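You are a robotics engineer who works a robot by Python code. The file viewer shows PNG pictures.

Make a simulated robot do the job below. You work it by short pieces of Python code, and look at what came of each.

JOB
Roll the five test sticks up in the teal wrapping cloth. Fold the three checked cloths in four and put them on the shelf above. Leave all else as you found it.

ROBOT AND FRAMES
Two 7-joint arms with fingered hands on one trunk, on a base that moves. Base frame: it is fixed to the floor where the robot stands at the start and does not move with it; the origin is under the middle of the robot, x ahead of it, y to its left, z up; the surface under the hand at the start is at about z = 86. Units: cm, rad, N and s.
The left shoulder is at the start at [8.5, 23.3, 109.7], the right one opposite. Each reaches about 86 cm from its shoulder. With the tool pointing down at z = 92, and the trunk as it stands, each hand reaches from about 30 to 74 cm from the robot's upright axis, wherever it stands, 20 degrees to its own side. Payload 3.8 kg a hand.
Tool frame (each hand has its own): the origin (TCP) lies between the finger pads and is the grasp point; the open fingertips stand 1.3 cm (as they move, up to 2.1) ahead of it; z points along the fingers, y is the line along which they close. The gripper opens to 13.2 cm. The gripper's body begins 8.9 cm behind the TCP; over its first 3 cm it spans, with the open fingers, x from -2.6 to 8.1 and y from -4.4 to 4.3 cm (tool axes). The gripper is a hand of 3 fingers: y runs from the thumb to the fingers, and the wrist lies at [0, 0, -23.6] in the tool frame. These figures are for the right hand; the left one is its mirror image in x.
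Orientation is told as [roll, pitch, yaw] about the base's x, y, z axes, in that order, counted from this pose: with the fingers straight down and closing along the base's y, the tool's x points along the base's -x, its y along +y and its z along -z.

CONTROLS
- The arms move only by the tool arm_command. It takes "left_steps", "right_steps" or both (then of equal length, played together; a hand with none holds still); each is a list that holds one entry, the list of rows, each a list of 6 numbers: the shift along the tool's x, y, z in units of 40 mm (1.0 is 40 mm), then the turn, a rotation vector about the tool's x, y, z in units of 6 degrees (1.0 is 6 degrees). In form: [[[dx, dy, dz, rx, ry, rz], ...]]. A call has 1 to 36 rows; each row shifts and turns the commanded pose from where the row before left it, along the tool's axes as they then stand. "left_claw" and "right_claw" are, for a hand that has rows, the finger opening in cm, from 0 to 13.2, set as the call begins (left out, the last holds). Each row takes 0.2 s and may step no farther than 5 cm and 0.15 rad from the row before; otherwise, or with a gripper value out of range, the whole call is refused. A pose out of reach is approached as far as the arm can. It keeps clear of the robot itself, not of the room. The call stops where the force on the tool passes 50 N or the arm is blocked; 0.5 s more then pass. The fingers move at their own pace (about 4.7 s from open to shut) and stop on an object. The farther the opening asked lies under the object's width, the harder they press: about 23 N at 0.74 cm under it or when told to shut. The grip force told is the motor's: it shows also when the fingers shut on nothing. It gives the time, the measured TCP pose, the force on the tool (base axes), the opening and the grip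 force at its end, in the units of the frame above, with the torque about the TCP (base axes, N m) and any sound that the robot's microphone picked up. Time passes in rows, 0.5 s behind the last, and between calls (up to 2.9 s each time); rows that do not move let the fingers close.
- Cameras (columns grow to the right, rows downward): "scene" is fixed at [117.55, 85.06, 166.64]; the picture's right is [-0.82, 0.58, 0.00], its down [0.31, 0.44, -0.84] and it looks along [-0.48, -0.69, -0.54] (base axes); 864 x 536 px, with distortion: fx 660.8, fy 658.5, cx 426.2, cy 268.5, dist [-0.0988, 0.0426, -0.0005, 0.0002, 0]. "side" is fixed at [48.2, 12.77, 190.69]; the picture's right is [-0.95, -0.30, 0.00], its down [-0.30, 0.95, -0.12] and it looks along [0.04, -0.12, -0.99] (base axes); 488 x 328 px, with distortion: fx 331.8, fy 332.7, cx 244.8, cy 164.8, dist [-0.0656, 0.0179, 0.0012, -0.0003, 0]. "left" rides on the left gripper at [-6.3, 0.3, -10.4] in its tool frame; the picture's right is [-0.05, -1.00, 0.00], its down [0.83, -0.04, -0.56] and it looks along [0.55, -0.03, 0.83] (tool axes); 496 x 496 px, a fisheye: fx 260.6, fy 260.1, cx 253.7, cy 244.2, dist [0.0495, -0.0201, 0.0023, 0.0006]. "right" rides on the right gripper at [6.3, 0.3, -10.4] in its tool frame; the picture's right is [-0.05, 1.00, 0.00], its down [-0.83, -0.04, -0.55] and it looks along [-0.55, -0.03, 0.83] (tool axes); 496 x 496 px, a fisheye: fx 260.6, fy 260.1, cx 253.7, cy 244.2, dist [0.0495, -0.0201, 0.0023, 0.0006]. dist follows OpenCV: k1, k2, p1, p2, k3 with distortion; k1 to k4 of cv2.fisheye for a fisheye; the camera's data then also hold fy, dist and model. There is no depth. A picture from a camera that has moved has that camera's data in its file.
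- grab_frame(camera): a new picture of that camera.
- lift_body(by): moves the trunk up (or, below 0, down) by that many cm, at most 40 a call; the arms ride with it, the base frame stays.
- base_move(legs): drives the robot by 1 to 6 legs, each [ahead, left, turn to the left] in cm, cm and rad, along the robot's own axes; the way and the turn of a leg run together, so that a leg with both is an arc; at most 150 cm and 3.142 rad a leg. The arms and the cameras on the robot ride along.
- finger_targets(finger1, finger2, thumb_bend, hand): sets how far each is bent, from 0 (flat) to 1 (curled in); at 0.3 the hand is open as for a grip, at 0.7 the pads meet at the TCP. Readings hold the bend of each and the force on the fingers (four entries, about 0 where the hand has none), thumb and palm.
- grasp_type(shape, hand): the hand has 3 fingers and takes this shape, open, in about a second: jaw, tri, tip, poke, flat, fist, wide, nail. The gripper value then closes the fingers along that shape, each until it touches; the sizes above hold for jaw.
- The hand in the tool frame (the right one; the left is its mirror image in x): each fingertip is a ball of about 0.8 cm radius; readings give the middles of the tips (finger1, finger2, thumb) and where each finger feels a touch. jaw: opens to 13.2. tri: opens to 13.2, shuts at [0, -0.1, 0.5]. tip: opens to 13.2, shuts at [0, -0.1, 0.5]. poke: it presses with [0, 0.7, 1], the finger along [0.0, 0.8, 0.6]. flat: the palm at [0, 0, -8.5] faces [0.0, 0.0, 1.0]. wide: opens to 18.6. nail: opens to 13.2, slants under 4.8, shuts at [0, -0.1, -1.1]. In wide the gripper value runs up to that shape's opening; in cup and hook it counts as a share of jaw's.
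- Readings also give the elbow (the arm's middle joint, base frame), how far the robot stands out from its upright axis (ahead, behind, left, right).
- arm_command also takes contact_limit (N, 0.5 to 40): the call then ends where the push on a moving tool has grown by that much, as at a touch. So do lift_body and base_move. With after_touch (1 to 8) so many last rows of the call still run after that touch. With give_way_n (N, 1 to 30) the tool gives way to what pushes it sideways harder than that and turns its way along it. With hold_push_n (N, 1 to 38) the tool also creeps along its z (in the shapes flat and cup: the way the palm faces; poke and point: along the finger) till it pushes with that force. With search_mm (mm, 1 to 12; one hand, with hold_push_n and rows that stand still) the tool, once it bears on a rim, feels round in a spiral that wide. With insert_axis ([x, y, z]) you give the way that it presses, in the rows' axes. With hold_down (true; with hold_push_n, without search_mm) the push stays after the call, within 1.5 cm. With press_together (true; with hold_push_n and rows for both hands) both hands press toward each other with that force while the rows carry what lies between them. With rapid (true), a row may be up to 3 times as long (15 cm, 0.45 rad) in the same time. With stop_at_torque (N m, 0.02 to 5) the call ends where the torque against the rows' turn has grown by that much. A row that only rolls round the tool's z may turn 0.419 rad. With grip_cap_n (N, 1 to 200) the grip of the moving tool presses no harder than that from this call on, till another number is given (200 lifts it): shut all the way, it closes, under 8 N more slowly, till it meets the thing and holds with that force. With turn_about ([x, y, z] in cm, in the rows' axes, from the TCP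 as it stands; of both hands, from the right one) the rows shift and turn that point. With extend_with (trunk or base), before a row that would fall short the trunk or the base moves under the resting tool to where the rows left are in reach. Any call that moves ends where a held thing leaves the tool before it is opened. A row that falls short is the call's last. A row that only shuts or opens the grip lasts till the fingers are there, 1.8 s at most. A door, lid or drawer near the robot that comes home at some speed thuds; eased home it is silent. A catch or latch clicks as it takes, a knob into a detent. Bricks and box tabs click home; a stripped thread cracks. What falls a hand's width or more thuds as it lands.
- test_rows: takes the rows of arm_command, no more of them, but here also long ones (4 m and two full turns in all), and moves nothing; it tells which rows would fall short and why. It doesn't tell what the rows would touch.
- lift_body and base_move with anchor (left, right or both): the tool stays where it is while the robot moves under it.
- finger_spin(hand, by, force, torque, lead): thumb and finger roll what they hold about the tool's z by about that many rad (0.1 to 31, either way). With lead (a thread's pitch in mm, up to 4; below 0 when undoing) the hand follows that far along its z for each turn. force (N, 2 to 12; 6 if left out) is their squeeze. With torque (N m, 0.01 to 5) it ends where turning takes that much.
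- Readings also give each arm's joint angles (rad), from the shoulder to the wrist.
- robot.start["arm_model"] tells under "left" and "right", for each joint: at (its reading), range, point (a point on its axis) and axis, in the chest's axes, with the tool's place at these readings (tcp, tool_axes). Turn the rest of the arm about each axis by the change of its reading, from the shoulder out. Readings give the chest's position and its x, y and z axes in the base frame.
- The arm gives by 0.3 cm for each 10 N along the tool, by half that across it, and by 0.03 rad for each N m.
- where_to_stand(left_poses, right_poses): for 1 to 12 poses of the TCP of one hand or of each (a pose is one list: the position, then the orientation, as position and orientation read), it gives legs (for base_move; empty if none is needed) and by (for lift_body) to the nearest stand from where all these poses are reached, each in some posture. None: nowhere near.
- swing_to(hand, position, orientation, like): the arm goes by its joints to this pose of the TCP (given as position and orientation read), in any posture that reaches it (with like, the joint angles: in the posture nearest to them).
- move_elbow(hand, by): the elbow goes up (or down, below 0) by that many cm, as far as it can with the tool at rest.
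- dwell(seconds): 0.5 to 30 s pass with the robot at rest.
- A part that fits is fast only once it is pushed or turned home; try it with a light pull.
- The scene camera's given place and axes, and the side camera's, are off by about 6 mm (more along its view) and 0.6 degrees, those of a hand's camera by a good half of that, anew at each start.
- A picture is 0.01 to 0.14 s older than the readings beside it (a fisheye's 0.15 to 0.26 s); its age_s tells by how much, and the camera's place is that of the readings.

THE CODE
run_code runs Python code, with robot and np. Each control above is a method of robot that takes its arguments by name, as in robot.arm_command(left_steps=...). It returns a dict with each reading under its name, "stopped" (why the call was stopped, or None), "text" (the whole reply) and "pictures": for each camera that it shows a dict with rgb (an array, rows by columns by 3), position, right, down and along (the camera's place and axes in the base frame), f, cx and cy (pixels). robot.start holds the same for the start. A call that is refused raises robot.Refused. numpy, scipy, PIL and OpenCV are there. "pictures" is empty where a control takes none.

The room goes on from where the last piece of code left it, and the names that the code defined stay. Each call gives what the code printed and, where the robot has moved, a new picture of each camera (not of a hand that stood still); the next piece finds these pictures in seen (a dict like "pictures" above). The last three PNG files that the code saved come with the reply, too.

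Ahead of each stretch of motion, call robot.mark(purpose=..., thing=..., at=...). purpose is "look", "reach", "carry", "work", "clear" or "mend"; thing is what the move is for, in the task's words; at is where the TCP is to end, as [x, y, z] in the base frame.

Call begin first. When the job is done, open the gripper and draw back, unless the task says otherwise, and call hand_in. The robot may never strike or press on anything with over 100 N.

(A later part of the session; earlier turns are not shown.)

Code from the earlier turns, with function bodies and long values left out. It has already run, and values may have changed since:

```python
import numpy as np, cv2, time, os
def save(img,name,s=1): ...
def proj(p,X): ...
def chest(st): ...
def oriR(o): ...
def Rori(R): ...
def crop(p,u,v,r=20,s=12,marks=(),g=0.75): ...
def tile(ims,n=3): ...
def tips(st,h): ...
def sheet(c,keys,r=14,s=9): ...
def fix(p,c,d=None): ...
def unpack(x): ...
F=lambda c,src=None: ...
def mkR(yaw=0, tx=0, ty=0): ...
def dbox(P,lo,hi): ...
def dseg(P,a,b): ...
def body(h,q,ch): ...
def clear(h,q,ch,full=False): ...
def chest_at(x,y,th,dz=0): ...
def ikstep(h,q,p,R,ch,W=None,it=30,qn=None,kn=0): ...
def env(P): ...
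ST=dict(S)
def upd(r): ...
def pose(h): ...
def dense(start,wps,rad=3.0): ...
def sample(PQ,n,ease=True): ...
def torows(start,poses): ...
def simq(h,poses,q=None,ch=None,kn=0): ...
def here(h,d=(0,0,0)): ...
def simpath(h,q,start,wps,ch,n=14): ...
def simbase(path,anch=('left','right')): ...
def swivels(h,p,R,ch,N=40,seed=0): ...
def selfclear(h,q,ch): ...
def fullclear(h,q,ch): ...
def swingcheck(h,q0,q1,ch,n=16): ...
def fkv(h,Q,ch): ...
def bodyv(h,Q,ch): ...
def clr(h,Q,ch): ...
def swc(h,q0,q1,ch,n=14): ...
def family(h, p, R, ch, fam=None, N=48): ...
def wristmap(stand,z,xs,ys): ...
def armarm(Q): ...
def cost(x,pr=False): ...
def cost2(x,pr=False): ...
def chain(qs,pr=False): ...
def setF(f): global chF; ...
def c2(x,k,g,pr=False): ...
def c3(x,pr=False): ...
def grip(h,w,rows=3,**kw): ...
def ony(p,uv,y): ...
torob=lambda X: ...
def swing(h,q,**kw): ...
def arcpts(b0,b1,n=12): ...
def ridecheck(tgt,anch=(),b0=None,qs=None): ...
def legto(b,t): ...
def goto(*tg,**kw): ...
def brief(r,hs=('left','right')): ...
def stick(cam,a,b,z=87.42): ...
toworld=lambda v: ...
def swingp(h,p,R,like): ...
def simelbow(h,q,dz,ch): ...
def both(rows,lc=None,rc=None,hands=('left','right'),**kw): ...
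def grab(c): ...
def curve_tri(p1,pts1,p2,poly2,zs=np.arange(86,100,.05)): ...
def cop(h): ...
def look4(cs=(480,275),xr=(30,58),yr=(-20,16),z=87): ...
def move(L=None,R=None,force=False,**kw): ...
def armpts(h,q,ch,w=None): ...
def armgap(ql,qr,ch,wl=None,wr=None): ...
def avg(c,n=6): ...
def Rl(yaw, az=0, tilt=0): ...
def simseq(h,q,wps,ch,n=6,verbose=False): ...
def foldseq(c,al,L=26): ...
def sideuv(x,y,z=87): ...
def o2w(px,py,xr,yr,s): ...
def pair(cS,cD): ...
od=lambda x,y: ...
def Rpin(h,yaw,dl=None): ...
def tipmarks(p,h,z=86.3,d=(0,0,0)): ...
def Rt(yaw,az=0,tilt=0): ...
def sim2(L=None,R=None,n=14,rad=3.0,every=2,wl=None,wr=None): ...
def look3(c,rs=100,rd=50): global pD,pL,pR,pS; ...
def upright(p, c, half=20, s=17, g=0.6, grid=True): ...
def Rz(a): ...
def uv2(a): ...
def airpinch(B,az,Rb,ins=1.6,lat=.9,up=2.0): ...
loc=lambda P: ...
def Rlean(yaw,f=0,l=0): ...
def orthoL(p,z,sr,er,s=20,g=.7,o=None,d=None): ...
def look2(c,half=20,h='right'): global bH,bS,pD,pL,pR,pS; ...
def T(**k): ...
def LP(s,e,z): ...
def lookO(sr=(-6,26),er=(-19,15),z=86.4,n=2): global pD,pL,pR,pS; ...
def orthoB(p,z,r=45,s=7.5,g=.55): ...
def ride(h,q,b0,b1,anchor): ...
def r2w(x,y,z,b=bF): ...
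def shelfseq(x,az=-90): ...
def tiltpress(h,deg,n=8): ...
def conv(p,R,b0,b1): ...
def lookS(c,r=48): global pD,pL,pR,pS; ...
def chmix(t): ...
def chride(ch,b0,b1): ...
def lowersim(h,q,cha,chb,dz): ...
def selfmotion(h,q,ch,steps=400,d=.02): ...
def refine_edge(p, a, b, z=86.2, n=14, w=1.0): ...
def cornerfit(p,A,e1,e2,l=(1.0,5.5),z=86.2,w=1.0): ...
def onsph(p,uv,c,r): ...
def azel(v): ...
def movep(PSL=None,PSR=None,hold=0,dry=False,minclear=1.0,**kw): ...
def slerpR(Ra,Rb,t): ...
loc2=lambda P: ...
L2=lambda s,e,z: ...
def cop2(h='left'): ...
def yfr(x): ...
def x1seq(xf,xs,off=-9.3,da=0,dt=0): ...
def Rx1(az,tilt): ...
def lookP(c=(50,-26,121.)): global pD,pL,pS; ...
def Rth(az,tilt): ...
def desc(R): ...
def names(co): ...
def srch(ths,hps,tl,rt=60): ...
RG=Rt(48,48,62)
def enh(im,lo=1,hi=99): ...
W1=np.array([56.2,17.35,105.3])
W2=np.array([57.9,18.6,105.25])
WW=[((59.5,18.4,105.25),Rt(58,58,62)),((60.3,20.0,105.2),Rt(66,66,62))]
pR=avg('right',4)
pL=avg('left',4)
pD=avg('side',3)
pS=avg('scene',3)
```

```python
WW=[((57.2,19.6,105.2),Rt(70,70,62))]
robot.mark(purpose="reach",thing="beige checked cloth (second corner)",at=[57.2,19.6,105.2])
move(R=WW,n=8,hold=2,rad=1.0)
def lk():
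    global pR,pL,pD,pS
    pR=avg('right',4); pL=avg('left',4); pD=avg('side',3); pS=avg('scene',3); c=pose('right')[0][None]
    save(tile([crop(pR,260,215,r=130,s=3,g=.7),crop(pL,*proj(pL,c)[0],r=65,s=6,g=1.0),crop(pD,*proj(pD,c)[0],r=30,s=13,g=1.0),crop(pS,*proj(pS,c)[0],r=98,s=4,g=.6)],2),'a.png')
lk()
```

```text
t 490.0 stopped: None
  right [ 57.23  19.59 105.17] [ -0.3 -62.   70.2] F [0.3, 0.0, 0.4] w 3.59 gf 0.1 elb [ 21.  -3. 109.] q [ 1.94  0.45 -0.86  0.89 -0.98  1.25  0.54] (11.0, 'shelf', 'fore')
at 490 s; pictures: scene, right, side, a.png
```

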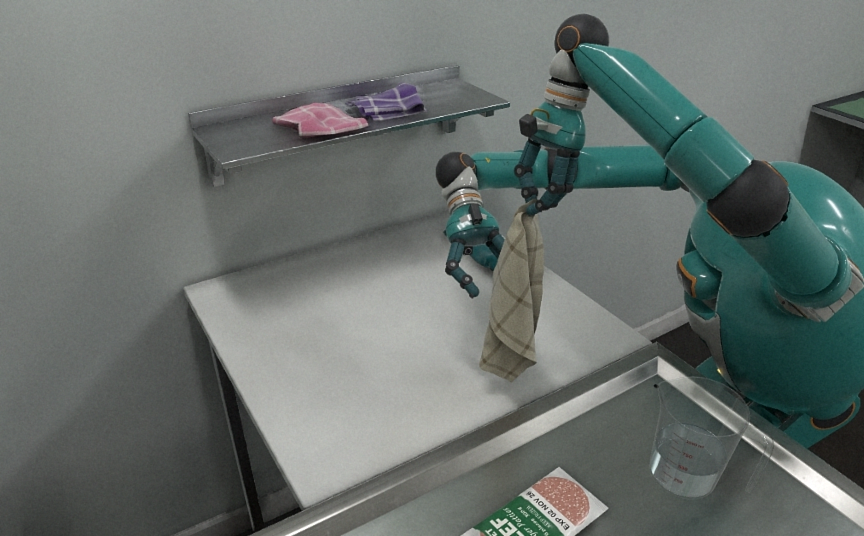

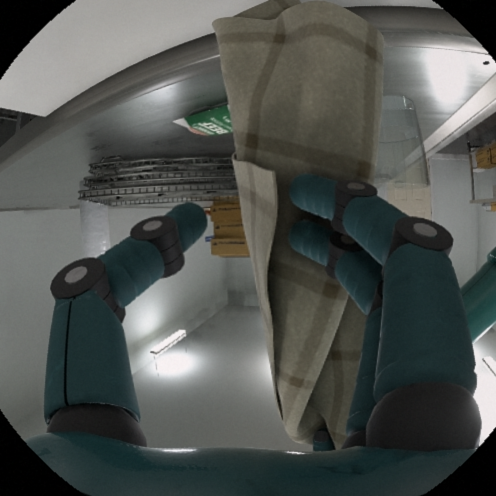

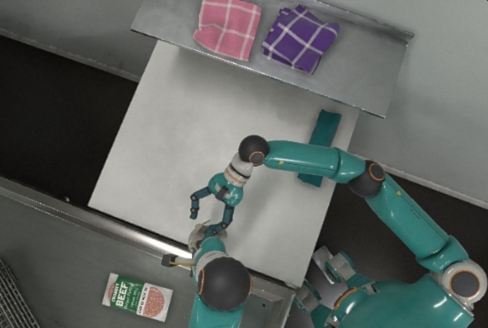

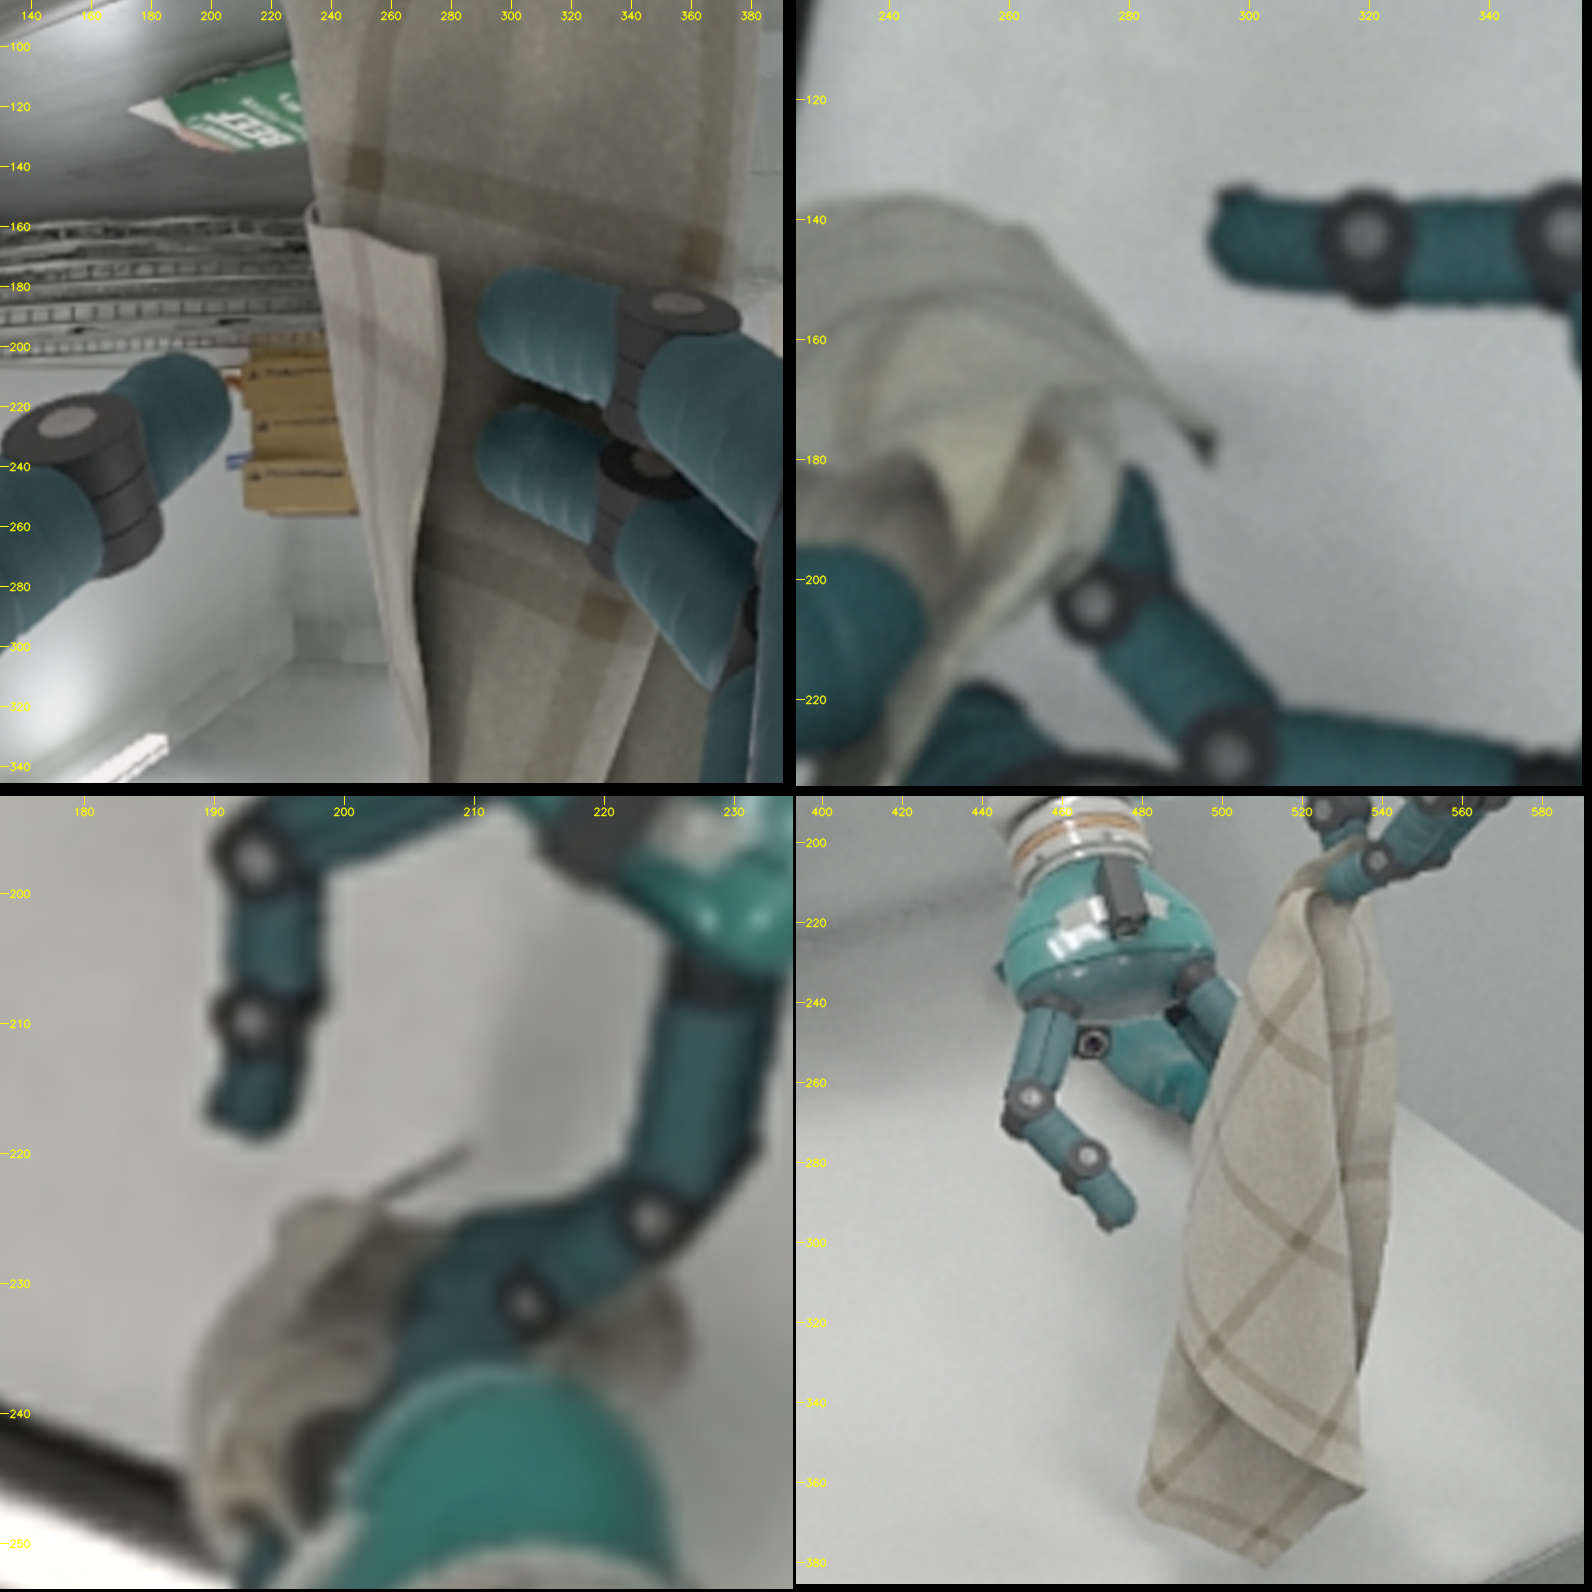

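```python
lk()
pr,Rr=pose('right')
def tl(P): return (Rr.T@(np.array(P)-pr)).round(2)
Bn=T(R=(274,171),L=(294,181),D=(209.5,219.5)); print(Bn,tl(Bn[0]))
Bn=T(R=(274,171),L=(294,181)); print(Bn,tl(Bn[0]))
for r_,l_ in[((277,205),(293,177)),((272,240),(289,175)),((249,161),(279,160))]:
    x=T(R=r_,L=l_); print(x,tl(x[0]))
print(tips(ST,'right').round(2))
```

```text
(array([ 55.96,  18.5 , 103.17]), [0.37, 0.05, 0.34]) [ 2.45  0.82 -0.35]
(array([ 55.81,  18.58, 103.16]), [0.2, 0.2]) [ 2.45  0.99 -0.33]
(array([ 56.09,  19.07, 104.44]), [0.4, 0.4]) [ 1.06  0.89 -0.43]
(array([ 56.42,  19.76, 105.91]), [0.25, 0.25]) [-0.6   0.82 -0.45]
(array([ 57.78,  20.63, 102.18]), [0.33, 0.33]) [ 2.09 -0.15  2.43]
[[ 54.72  20.34 103.84]
 [ 55.16  21.44 105.97]
 [ 59.83  19.02 105.01]]
at 490 s; pictures: a.png
```

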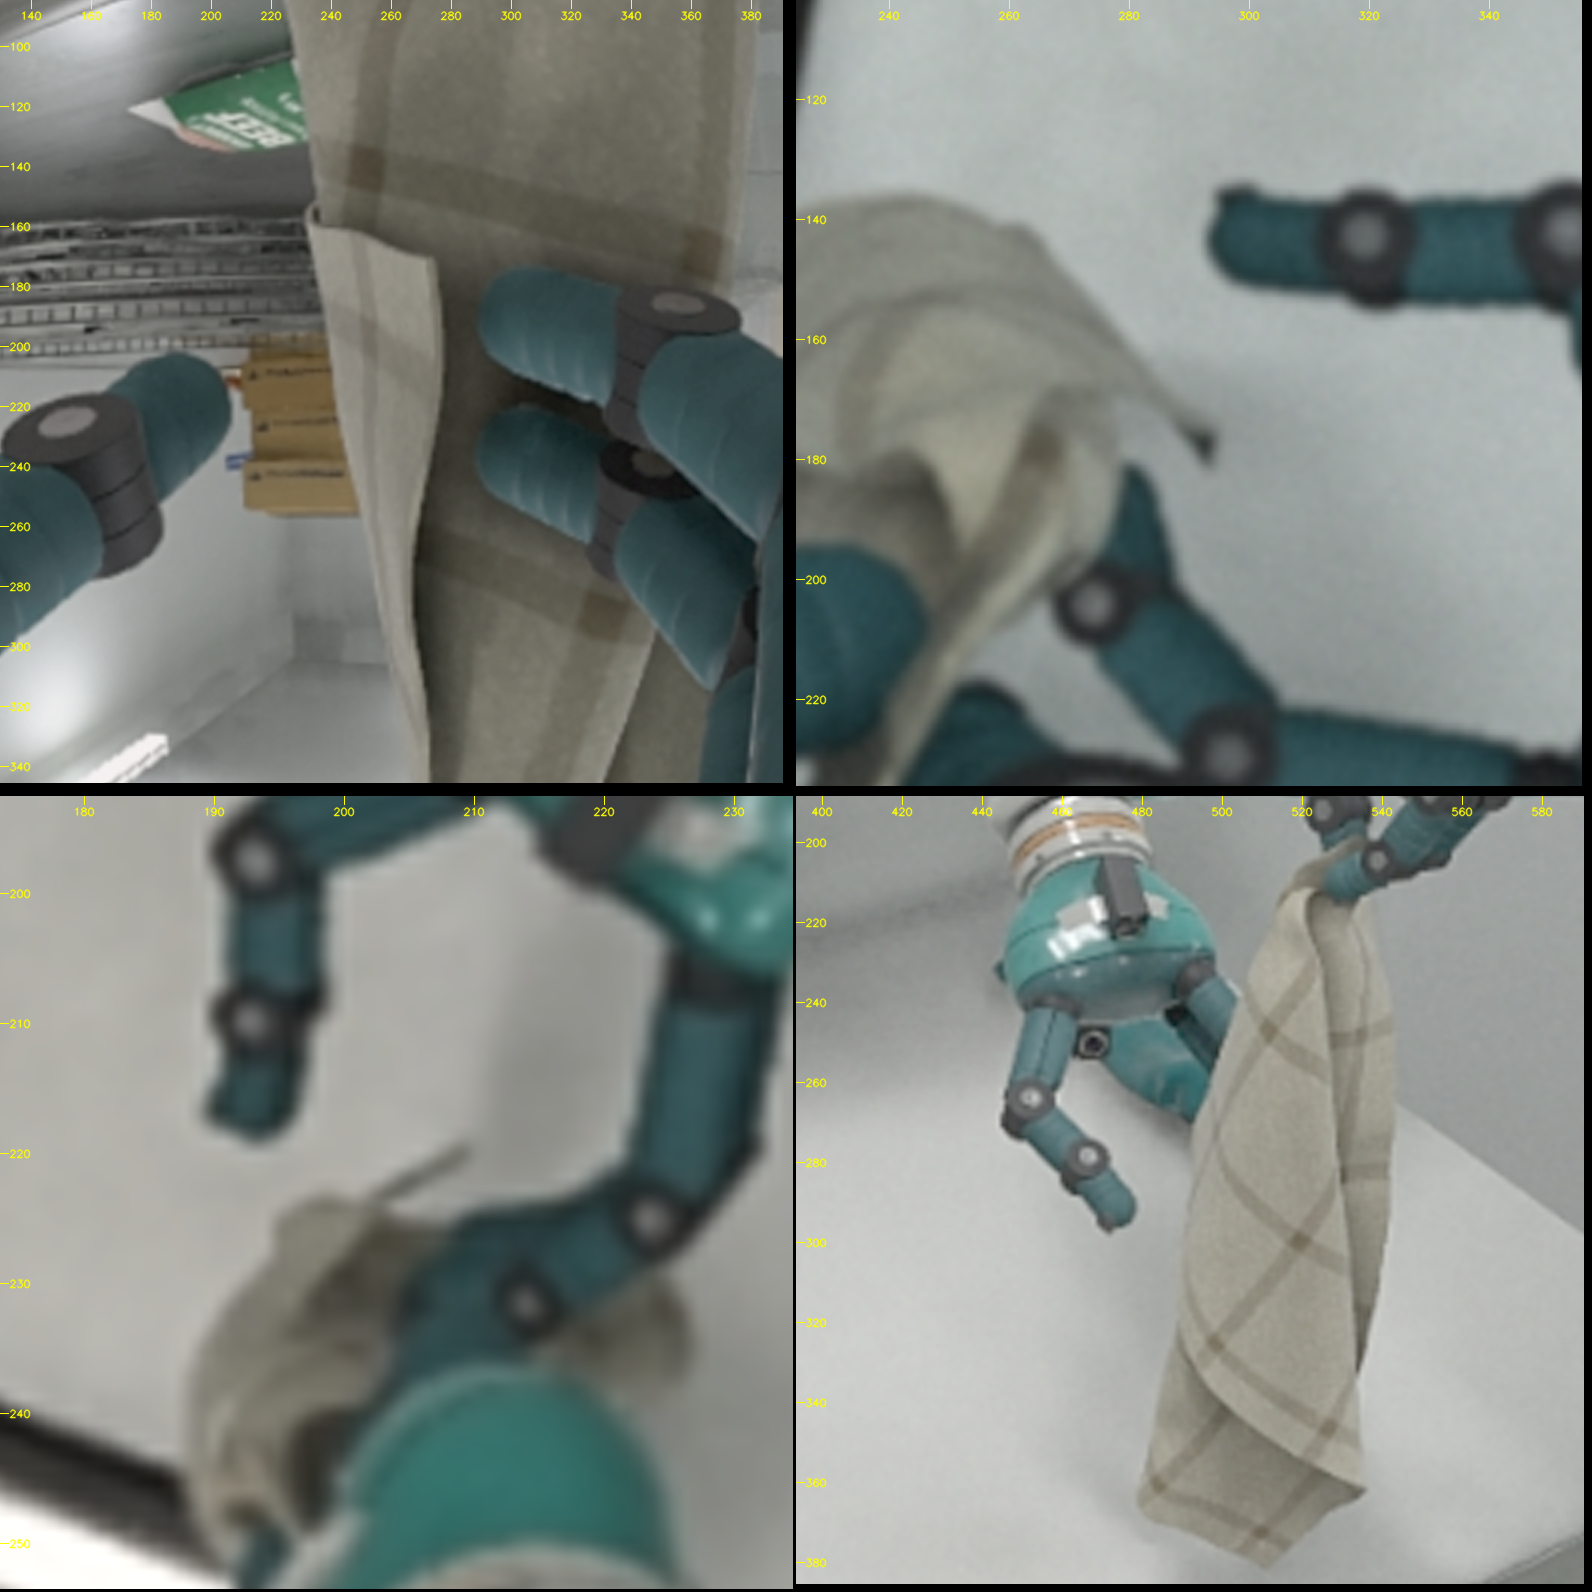

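```python
pr,Rr=pose('right'); g1=pr+Rr@np.array([0.1,2.0,0.5])
robot.mark(purpose="reach",thing="beige checked cloth (second corner)",at=g1.round(1).tolist())
move(R=[(g1,Rt(71,71,62))],n=5,hold=1,rad=1.0,rc=1.9)
lk()
```

```text
t 491.5 stopped: None
  right [ 55.45  20.65 104.9 ] [  0.7 -62.   70.4] F [0.2, -0.6, 0.3] w 2.01 gf 0.0 elb [ 20.  -4. 108.] q [ 1.91  0.49 -0.87  1.02 -0.99  1.22  0.6 ] (10.6, 'shelf', 'fore')
at 492 s; pictures: scene, right, side, a.png
```

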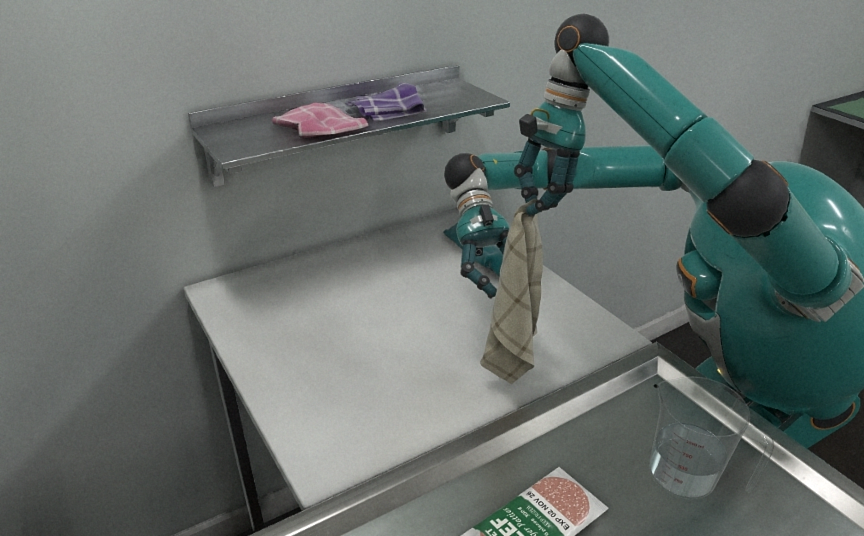

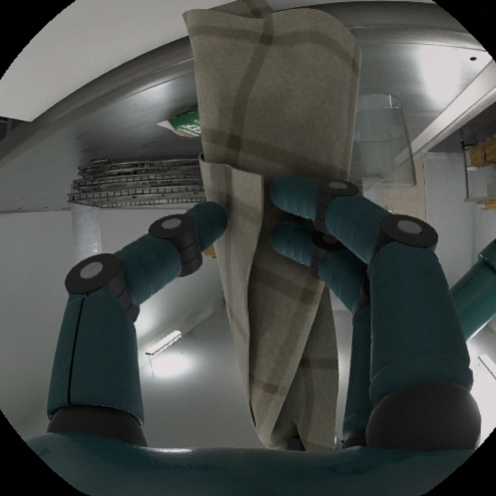

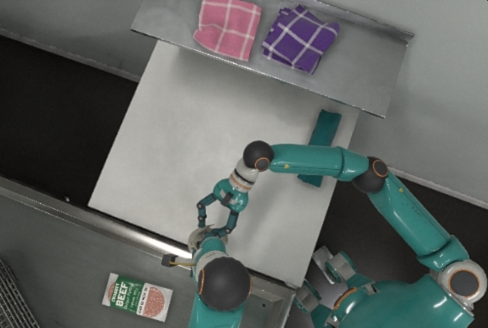

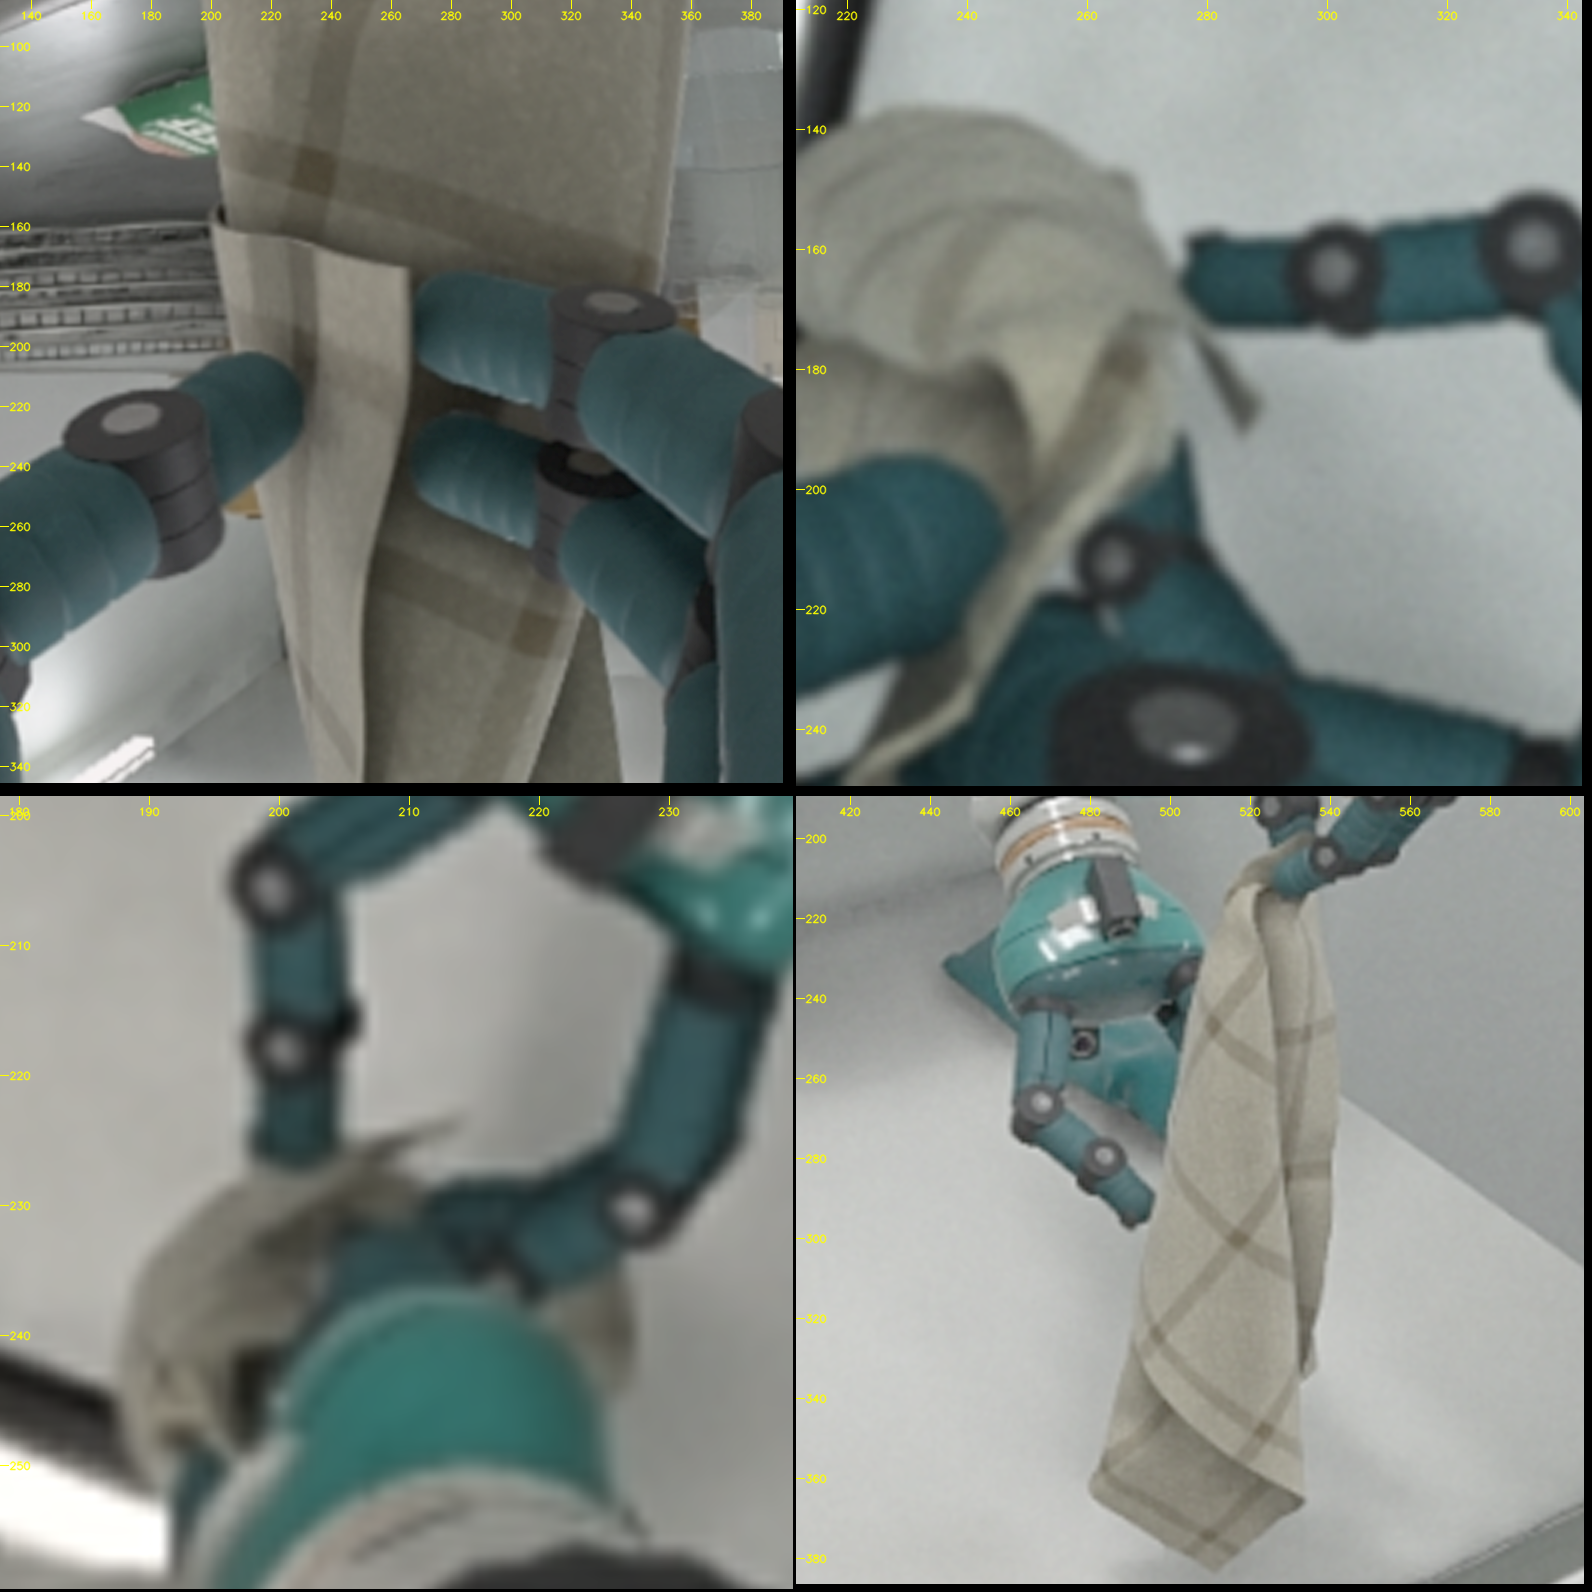

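```python
grip('right',0,rows=6)
lk()
```

```text
t 494.9 stopped: None
  right [ 55.46  20.64 104.92] [  0.6 -62.   70.4] F [0.2, -0.4, 0.2] w 0.0 gf 23.3 elb [ 21.  -4. 108.] q [ 1.91  0.49 -0.87  1.02 -0.99  1.22  0.6 ] (10.7, 'shelf', 'fore')
at 495 s; pictures: scene, right, side, a.png
```

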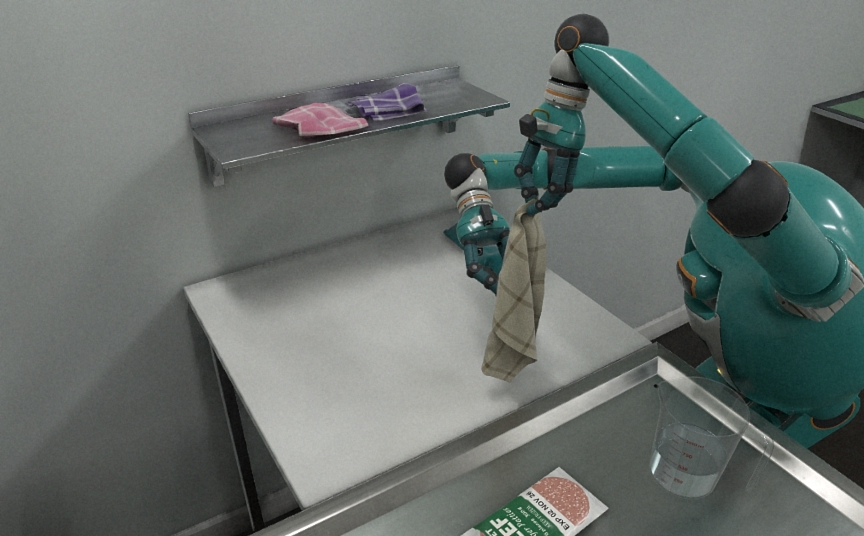

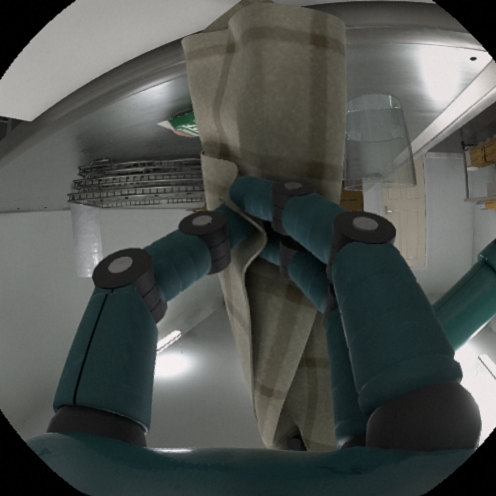

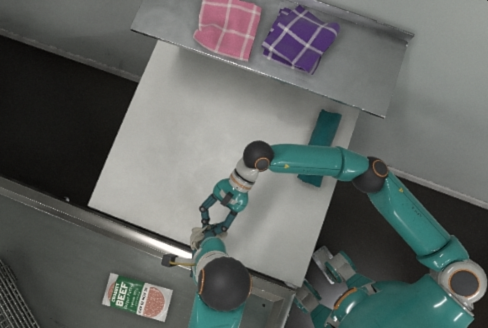

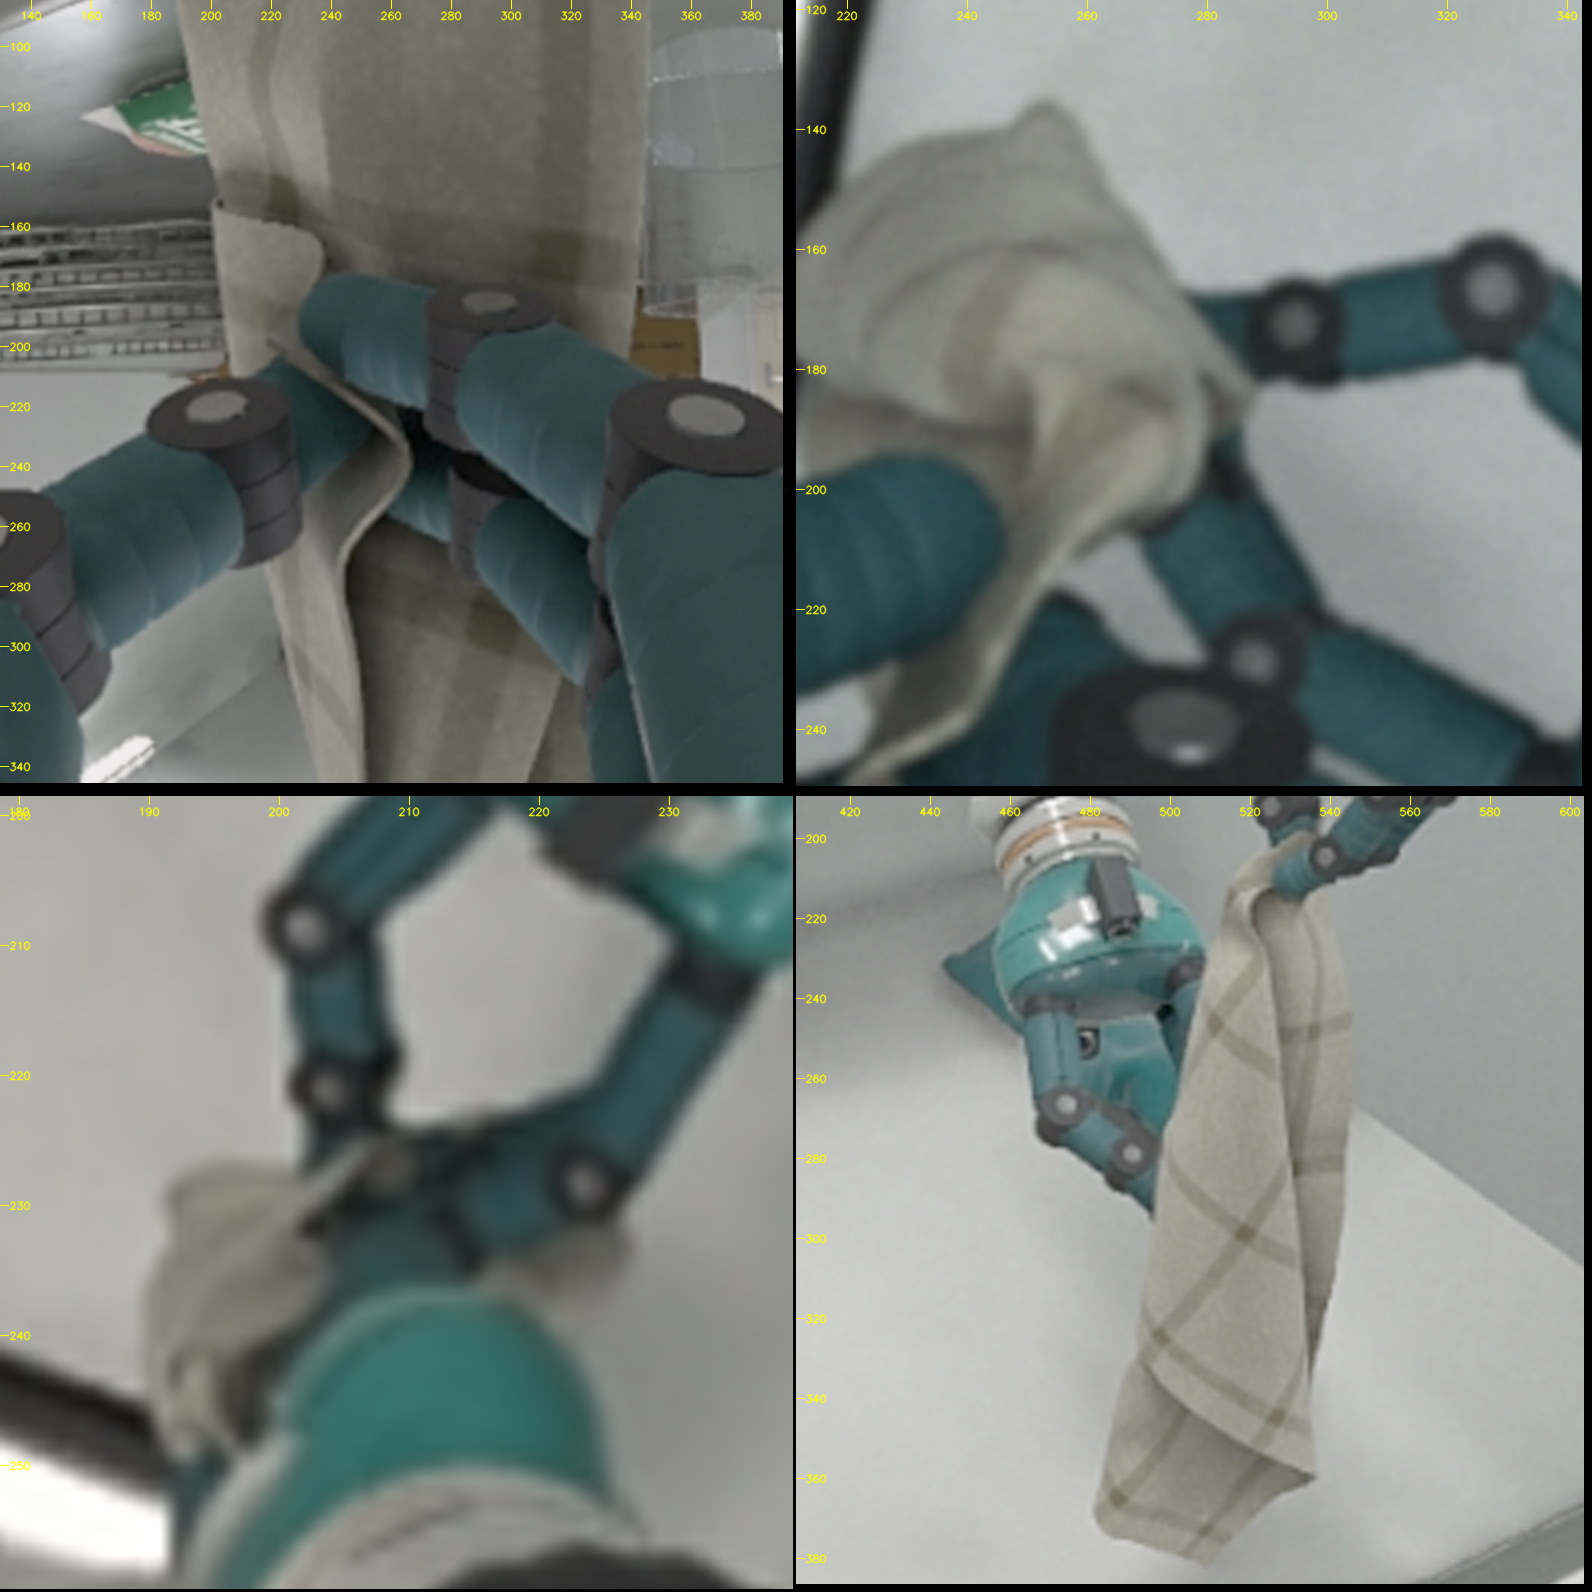

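```python
WL=[((50,24.5,121),Rt(-50,-15,20)),(LP(-5,9.7,114),Rlean(-112,22,0))]
WR=[((46,11.5,112),Rt(68,45,36)),(LP(-5,-9.7,114),Rlean(66,24,0))]
Q=sim2(WL,WR,n=18,every=2)
PL_=sample(dense(pose('left'),WL,3.0),18); PR_=sample(dense(pose('right'),WR,3.0),18)
print([round(float(np.linalg.norm(a[0]-b[0])),1) for a,b in zip(PL_,PR_)])
print([round(float(max(a[0][2]-34.5,b[0][2]-25.5)),1) for a,b in zip(PL_,PR_)])
```

```text
l [ 53.  24. 121.] q[ 2.68  1.06 -1.47  1.37 -1.27  1.96 -0.19] e0.0 (14.9, 'beak', 'upper') self17 | r [ 54.  19. 106.] q[ 1.94  0.59 -0.9   1.16 -1.04  1.21  0.7 ] e0.0 (8.0, 'shelf', 'fore') self14 |  (10.3, 'fing', 'hand')
l [ 52.  24. 121.] q[ 2.67  1.09 -1.44  1.44 -1.27  1.95 -0.38] e0.0 (14.8, 'beak', 'upper') self17 | r [ 51.  17. 108.] q[ 2.    0.7  -0.93  1.29 -1.1   1.23  0.82] e0.0 (5.3, 'shelf', 'fore') self15 |  (10.1, 'fing', 'hand')
l [ 51.  24. 121.] q[ 2.67  1.11 -1.41  1.51 -1.27  1.94 -0.58] e0.0 (14.8, 'beak', 'upper') self17 | r [ 49.  14. 110.] q[ 2.06  0.79 -0.96  1.4  -1.15  1.28  0.91] e0.0 (4.3, 'shelf', 'fore') self16 |  (10.4, 'fing', 'hand')
l [ 50.  24. 121.] q[ 2.66  1.14 -1.37  1.57 -1.27  1.92 -0.78] e0.0 (14.7, 'beak', 'upper') self18 | r [ 47.  12. 111.] q[ 2.13  0.87 -0.99  1.49 -1.2   1.34  0.98] e0.0 (4.9, 'shelf', 'fore') self16 |  (11.1, 'fing', 'hand')
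l [ 49.  24. 120.] q[ 2.63  1.15 -1.34  1.66 -1.27  1.9  -0.96] e0.0 (14.5, 'beak', 'upper') self18 | r [ 45.  11. 112.] q[ 2.2   0.93 -1.02  1.56 -1.25  1.41  1.04] e0.0 (6.5, 'shelf', 'fore') self17 |  (11.6, 'fing', 'hand')
l [ 48.  24. 118.] q[ 2.61  1.16 -1.32  1.74 -1.27  1.87 -1.13] e0.0 (14.2, 'beak', 'upper') self18 | r [ 42.   9. 113.] q[ 2.27  0.96 -1.06  1.63 -1.29  1.49  1.09] e0.0 (8.2, 'shelf', 'fore') self17 |  (9.5, 'cam', 'hand')
l [ 46.  24. 117.] q[ 2.58  1.16 -1.29  1.82 -1.27  1.85 -1.3 ] e0.0 (13.9, 'beak', 'upper') self18 | r [ 40.   8. 113.] q[ 2.33  0.99 -1.09  1.7  -1.33  1.58  1.14] e0.0 (9.9, 'shelf', 'fore') self17 |  (7.5, 'cam', 'hand')
l [ 45.  24. 115.] q[ 2.55  1.16 -1.27  1.89 -1.27  1.82 -1.48] e0.0 (13.6, 'beak', 'upper') self18 | r [ 38.   6. 114.] q[ 2.38  1.02 -1.12  1.77 -1.37  1.66  1.18] e0.0 (11.6, 'shelf', 'fore') self17 |  (6.4, 'cam', 'hand')
l [ 44.  23. 114.] q[ 2.53  1.16 -1.25  1.94 -1.28  1.81 -1.58] e0.0 (13.5, 'beak', 'upper') self18 | r [ 37.   5. 114.] q[ 2.42  1.03 -1.14  1.81 -1.39  1.71  1.2 ] e0.0 (12.5, 'shelf', 'fore') self17 |  (6.1, 'cam', 'hand')
[16.1, 15.6, 15.3, 15.1, 15.0, 15.2, 15.5, 15.9, 16.1, 16.2, 16.4, 16.7, 17.0, 17.5, 18.0, 18.6, 19.1, 19.4]
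[86.5, 86.5, 86.5, 86.5, 86.5, 86.5, 86.5, 86.5, 86.4, 86.8, 87.0, 87.3, 87.5, 87.8, 88.0, 88.2, 88.4, 88.5]
at 495 s; pictures: none, as the robot has not moved
```

```python
robot.mark(purpose="work",thing="beige checked cloth (spread for the first fold)",at=LP(-5,-9.7,114).round(1).tolist())
WL=[((50,24.5,122),Rt(-50,-15,20)),(LP(-5,9.7,114),Rlean(-112,22,0))]
move(L=WL,R=WR,n=20,hold=3)
look3(LP(-5,0,102),rd=68)
```

```text
t 499.6 stopped: None
  left [ 43.9   23.15 114.08] [  21.9   -0.5 -112.2] F [-1.7, -6.3, 0.6] w 0.0 gf 23.1 elb [ 46.  53. 128.] q [ 2.54  1.16 -1.27  1.93 -1.27  1.79 -1.59] (13.6, 'beak', 'upper')
  right [ 36.68   5.51 114.03] [-24.3  -0.5  66.5] F [2.4, 5.7, -0.4] w 0.0 gf 22.5 elb [  8. -11. 126.] q [ 2.42  1.03 -1.14  1.81 -1.4   1.71  1.2 ] (12.6, 'shelf', 'fore')
at 500 s; pictures: scene, right, left, side, a.png
```

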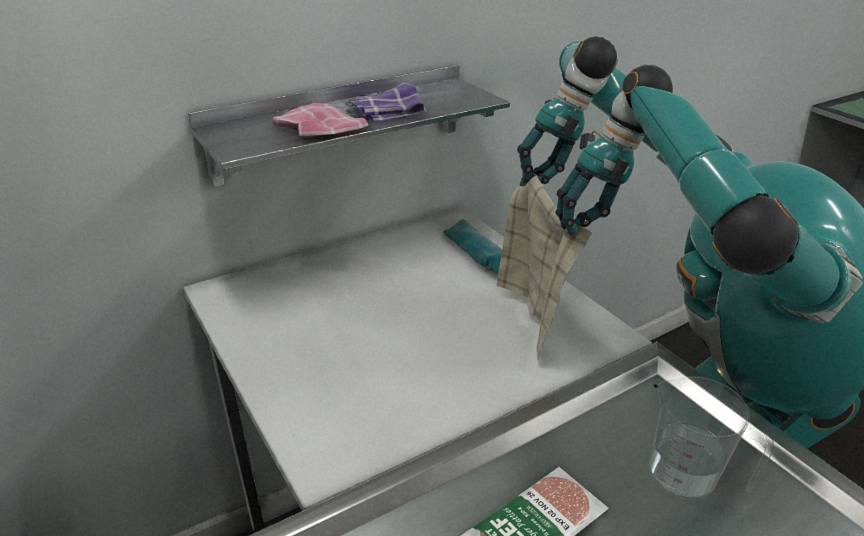

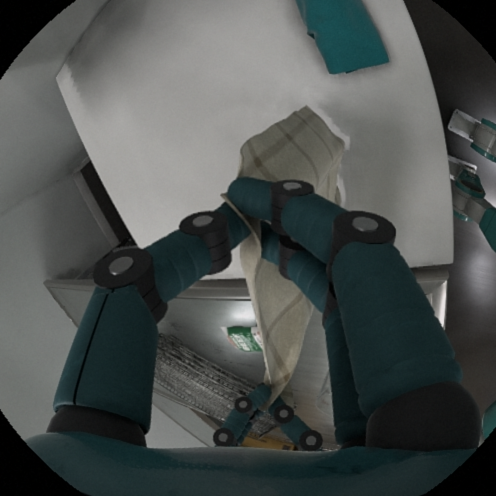

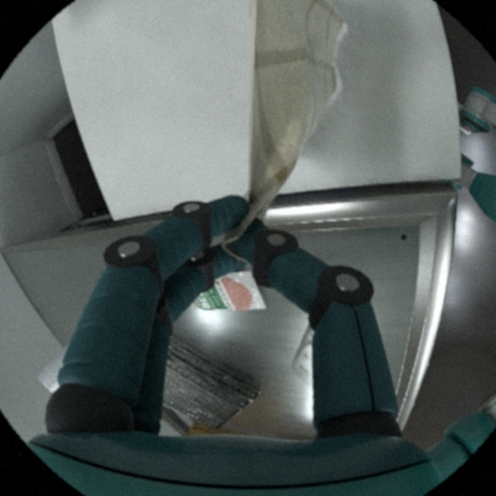

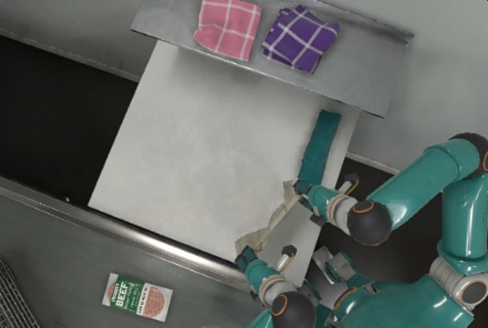

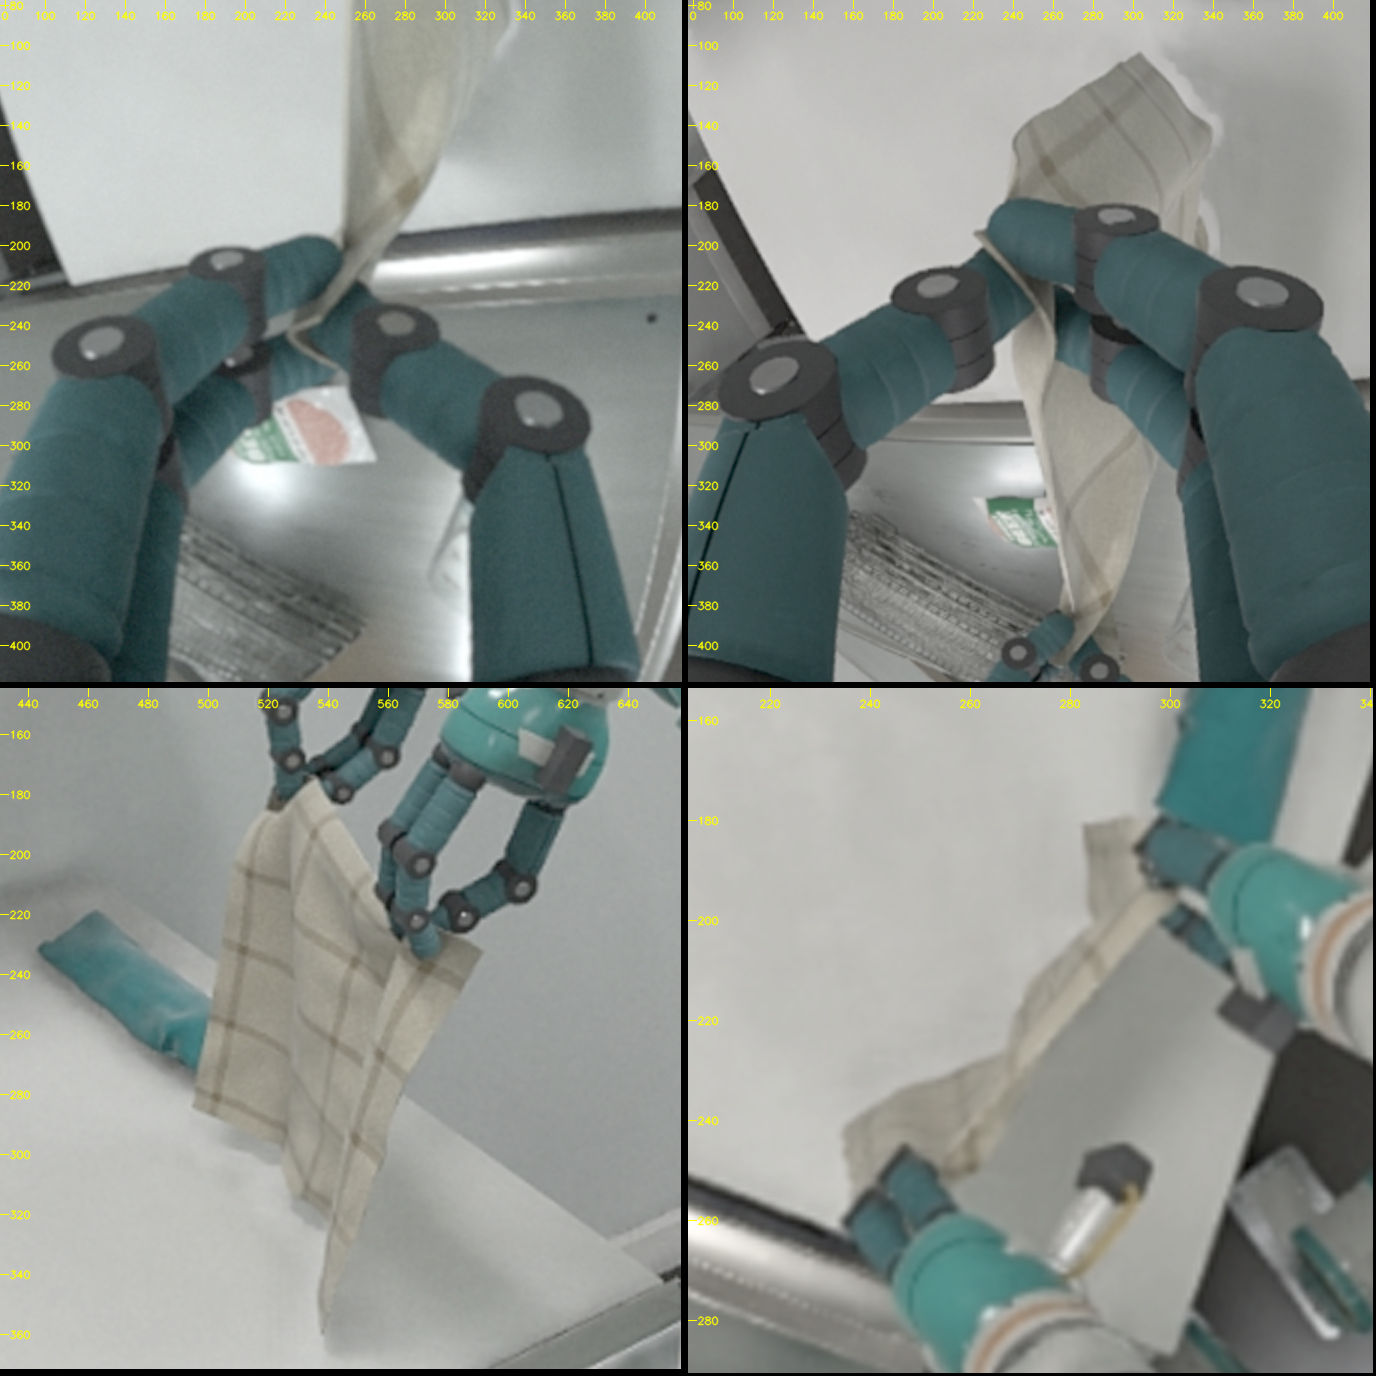

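```python
pR=avg('right',4); pL=avg('left',4); pD=avg('side',4); pS=avg('scene',4)
save(tile([crop(pS,540,265,r=100,s=4,g=.6),crop(pD,270,215,r=50,s=8,g=1.0),crop(pR,285,150,r=66,s=6,g=1.0),crop(pL,300,80,r=100,s=4,g=1.0)],2),'a.png')
for nm,x in[('C',T(S=(495,284),R=(303,104))),('C2',T(S=(495,284),D=(283,181))),('D',T(S=(538,360),D=(237,250))),('D2',T(S=(538,360),L=(240,262)))]: print(nm,x,loc(x[0]))
```

```text
C (array([39.4 ,  1.01, 88.28]), [0.09, 0.09]) [ -0.9 -12.8  88.3]
C2 (array([39.6 ,  1.37, 88.57]), [0.19, 0.19]) [ -0.8 -12.3  88.6]
D (array([47.87, 24.69, 88.52]), [1.26, 1.26]) [-1.9 12.4 88.5]
D2 (array([56.47, 32.91, 98.35]), [1.66, 1.66]) [ 3.  23.2 98.4]
at 503 s; pictures: a.png
```

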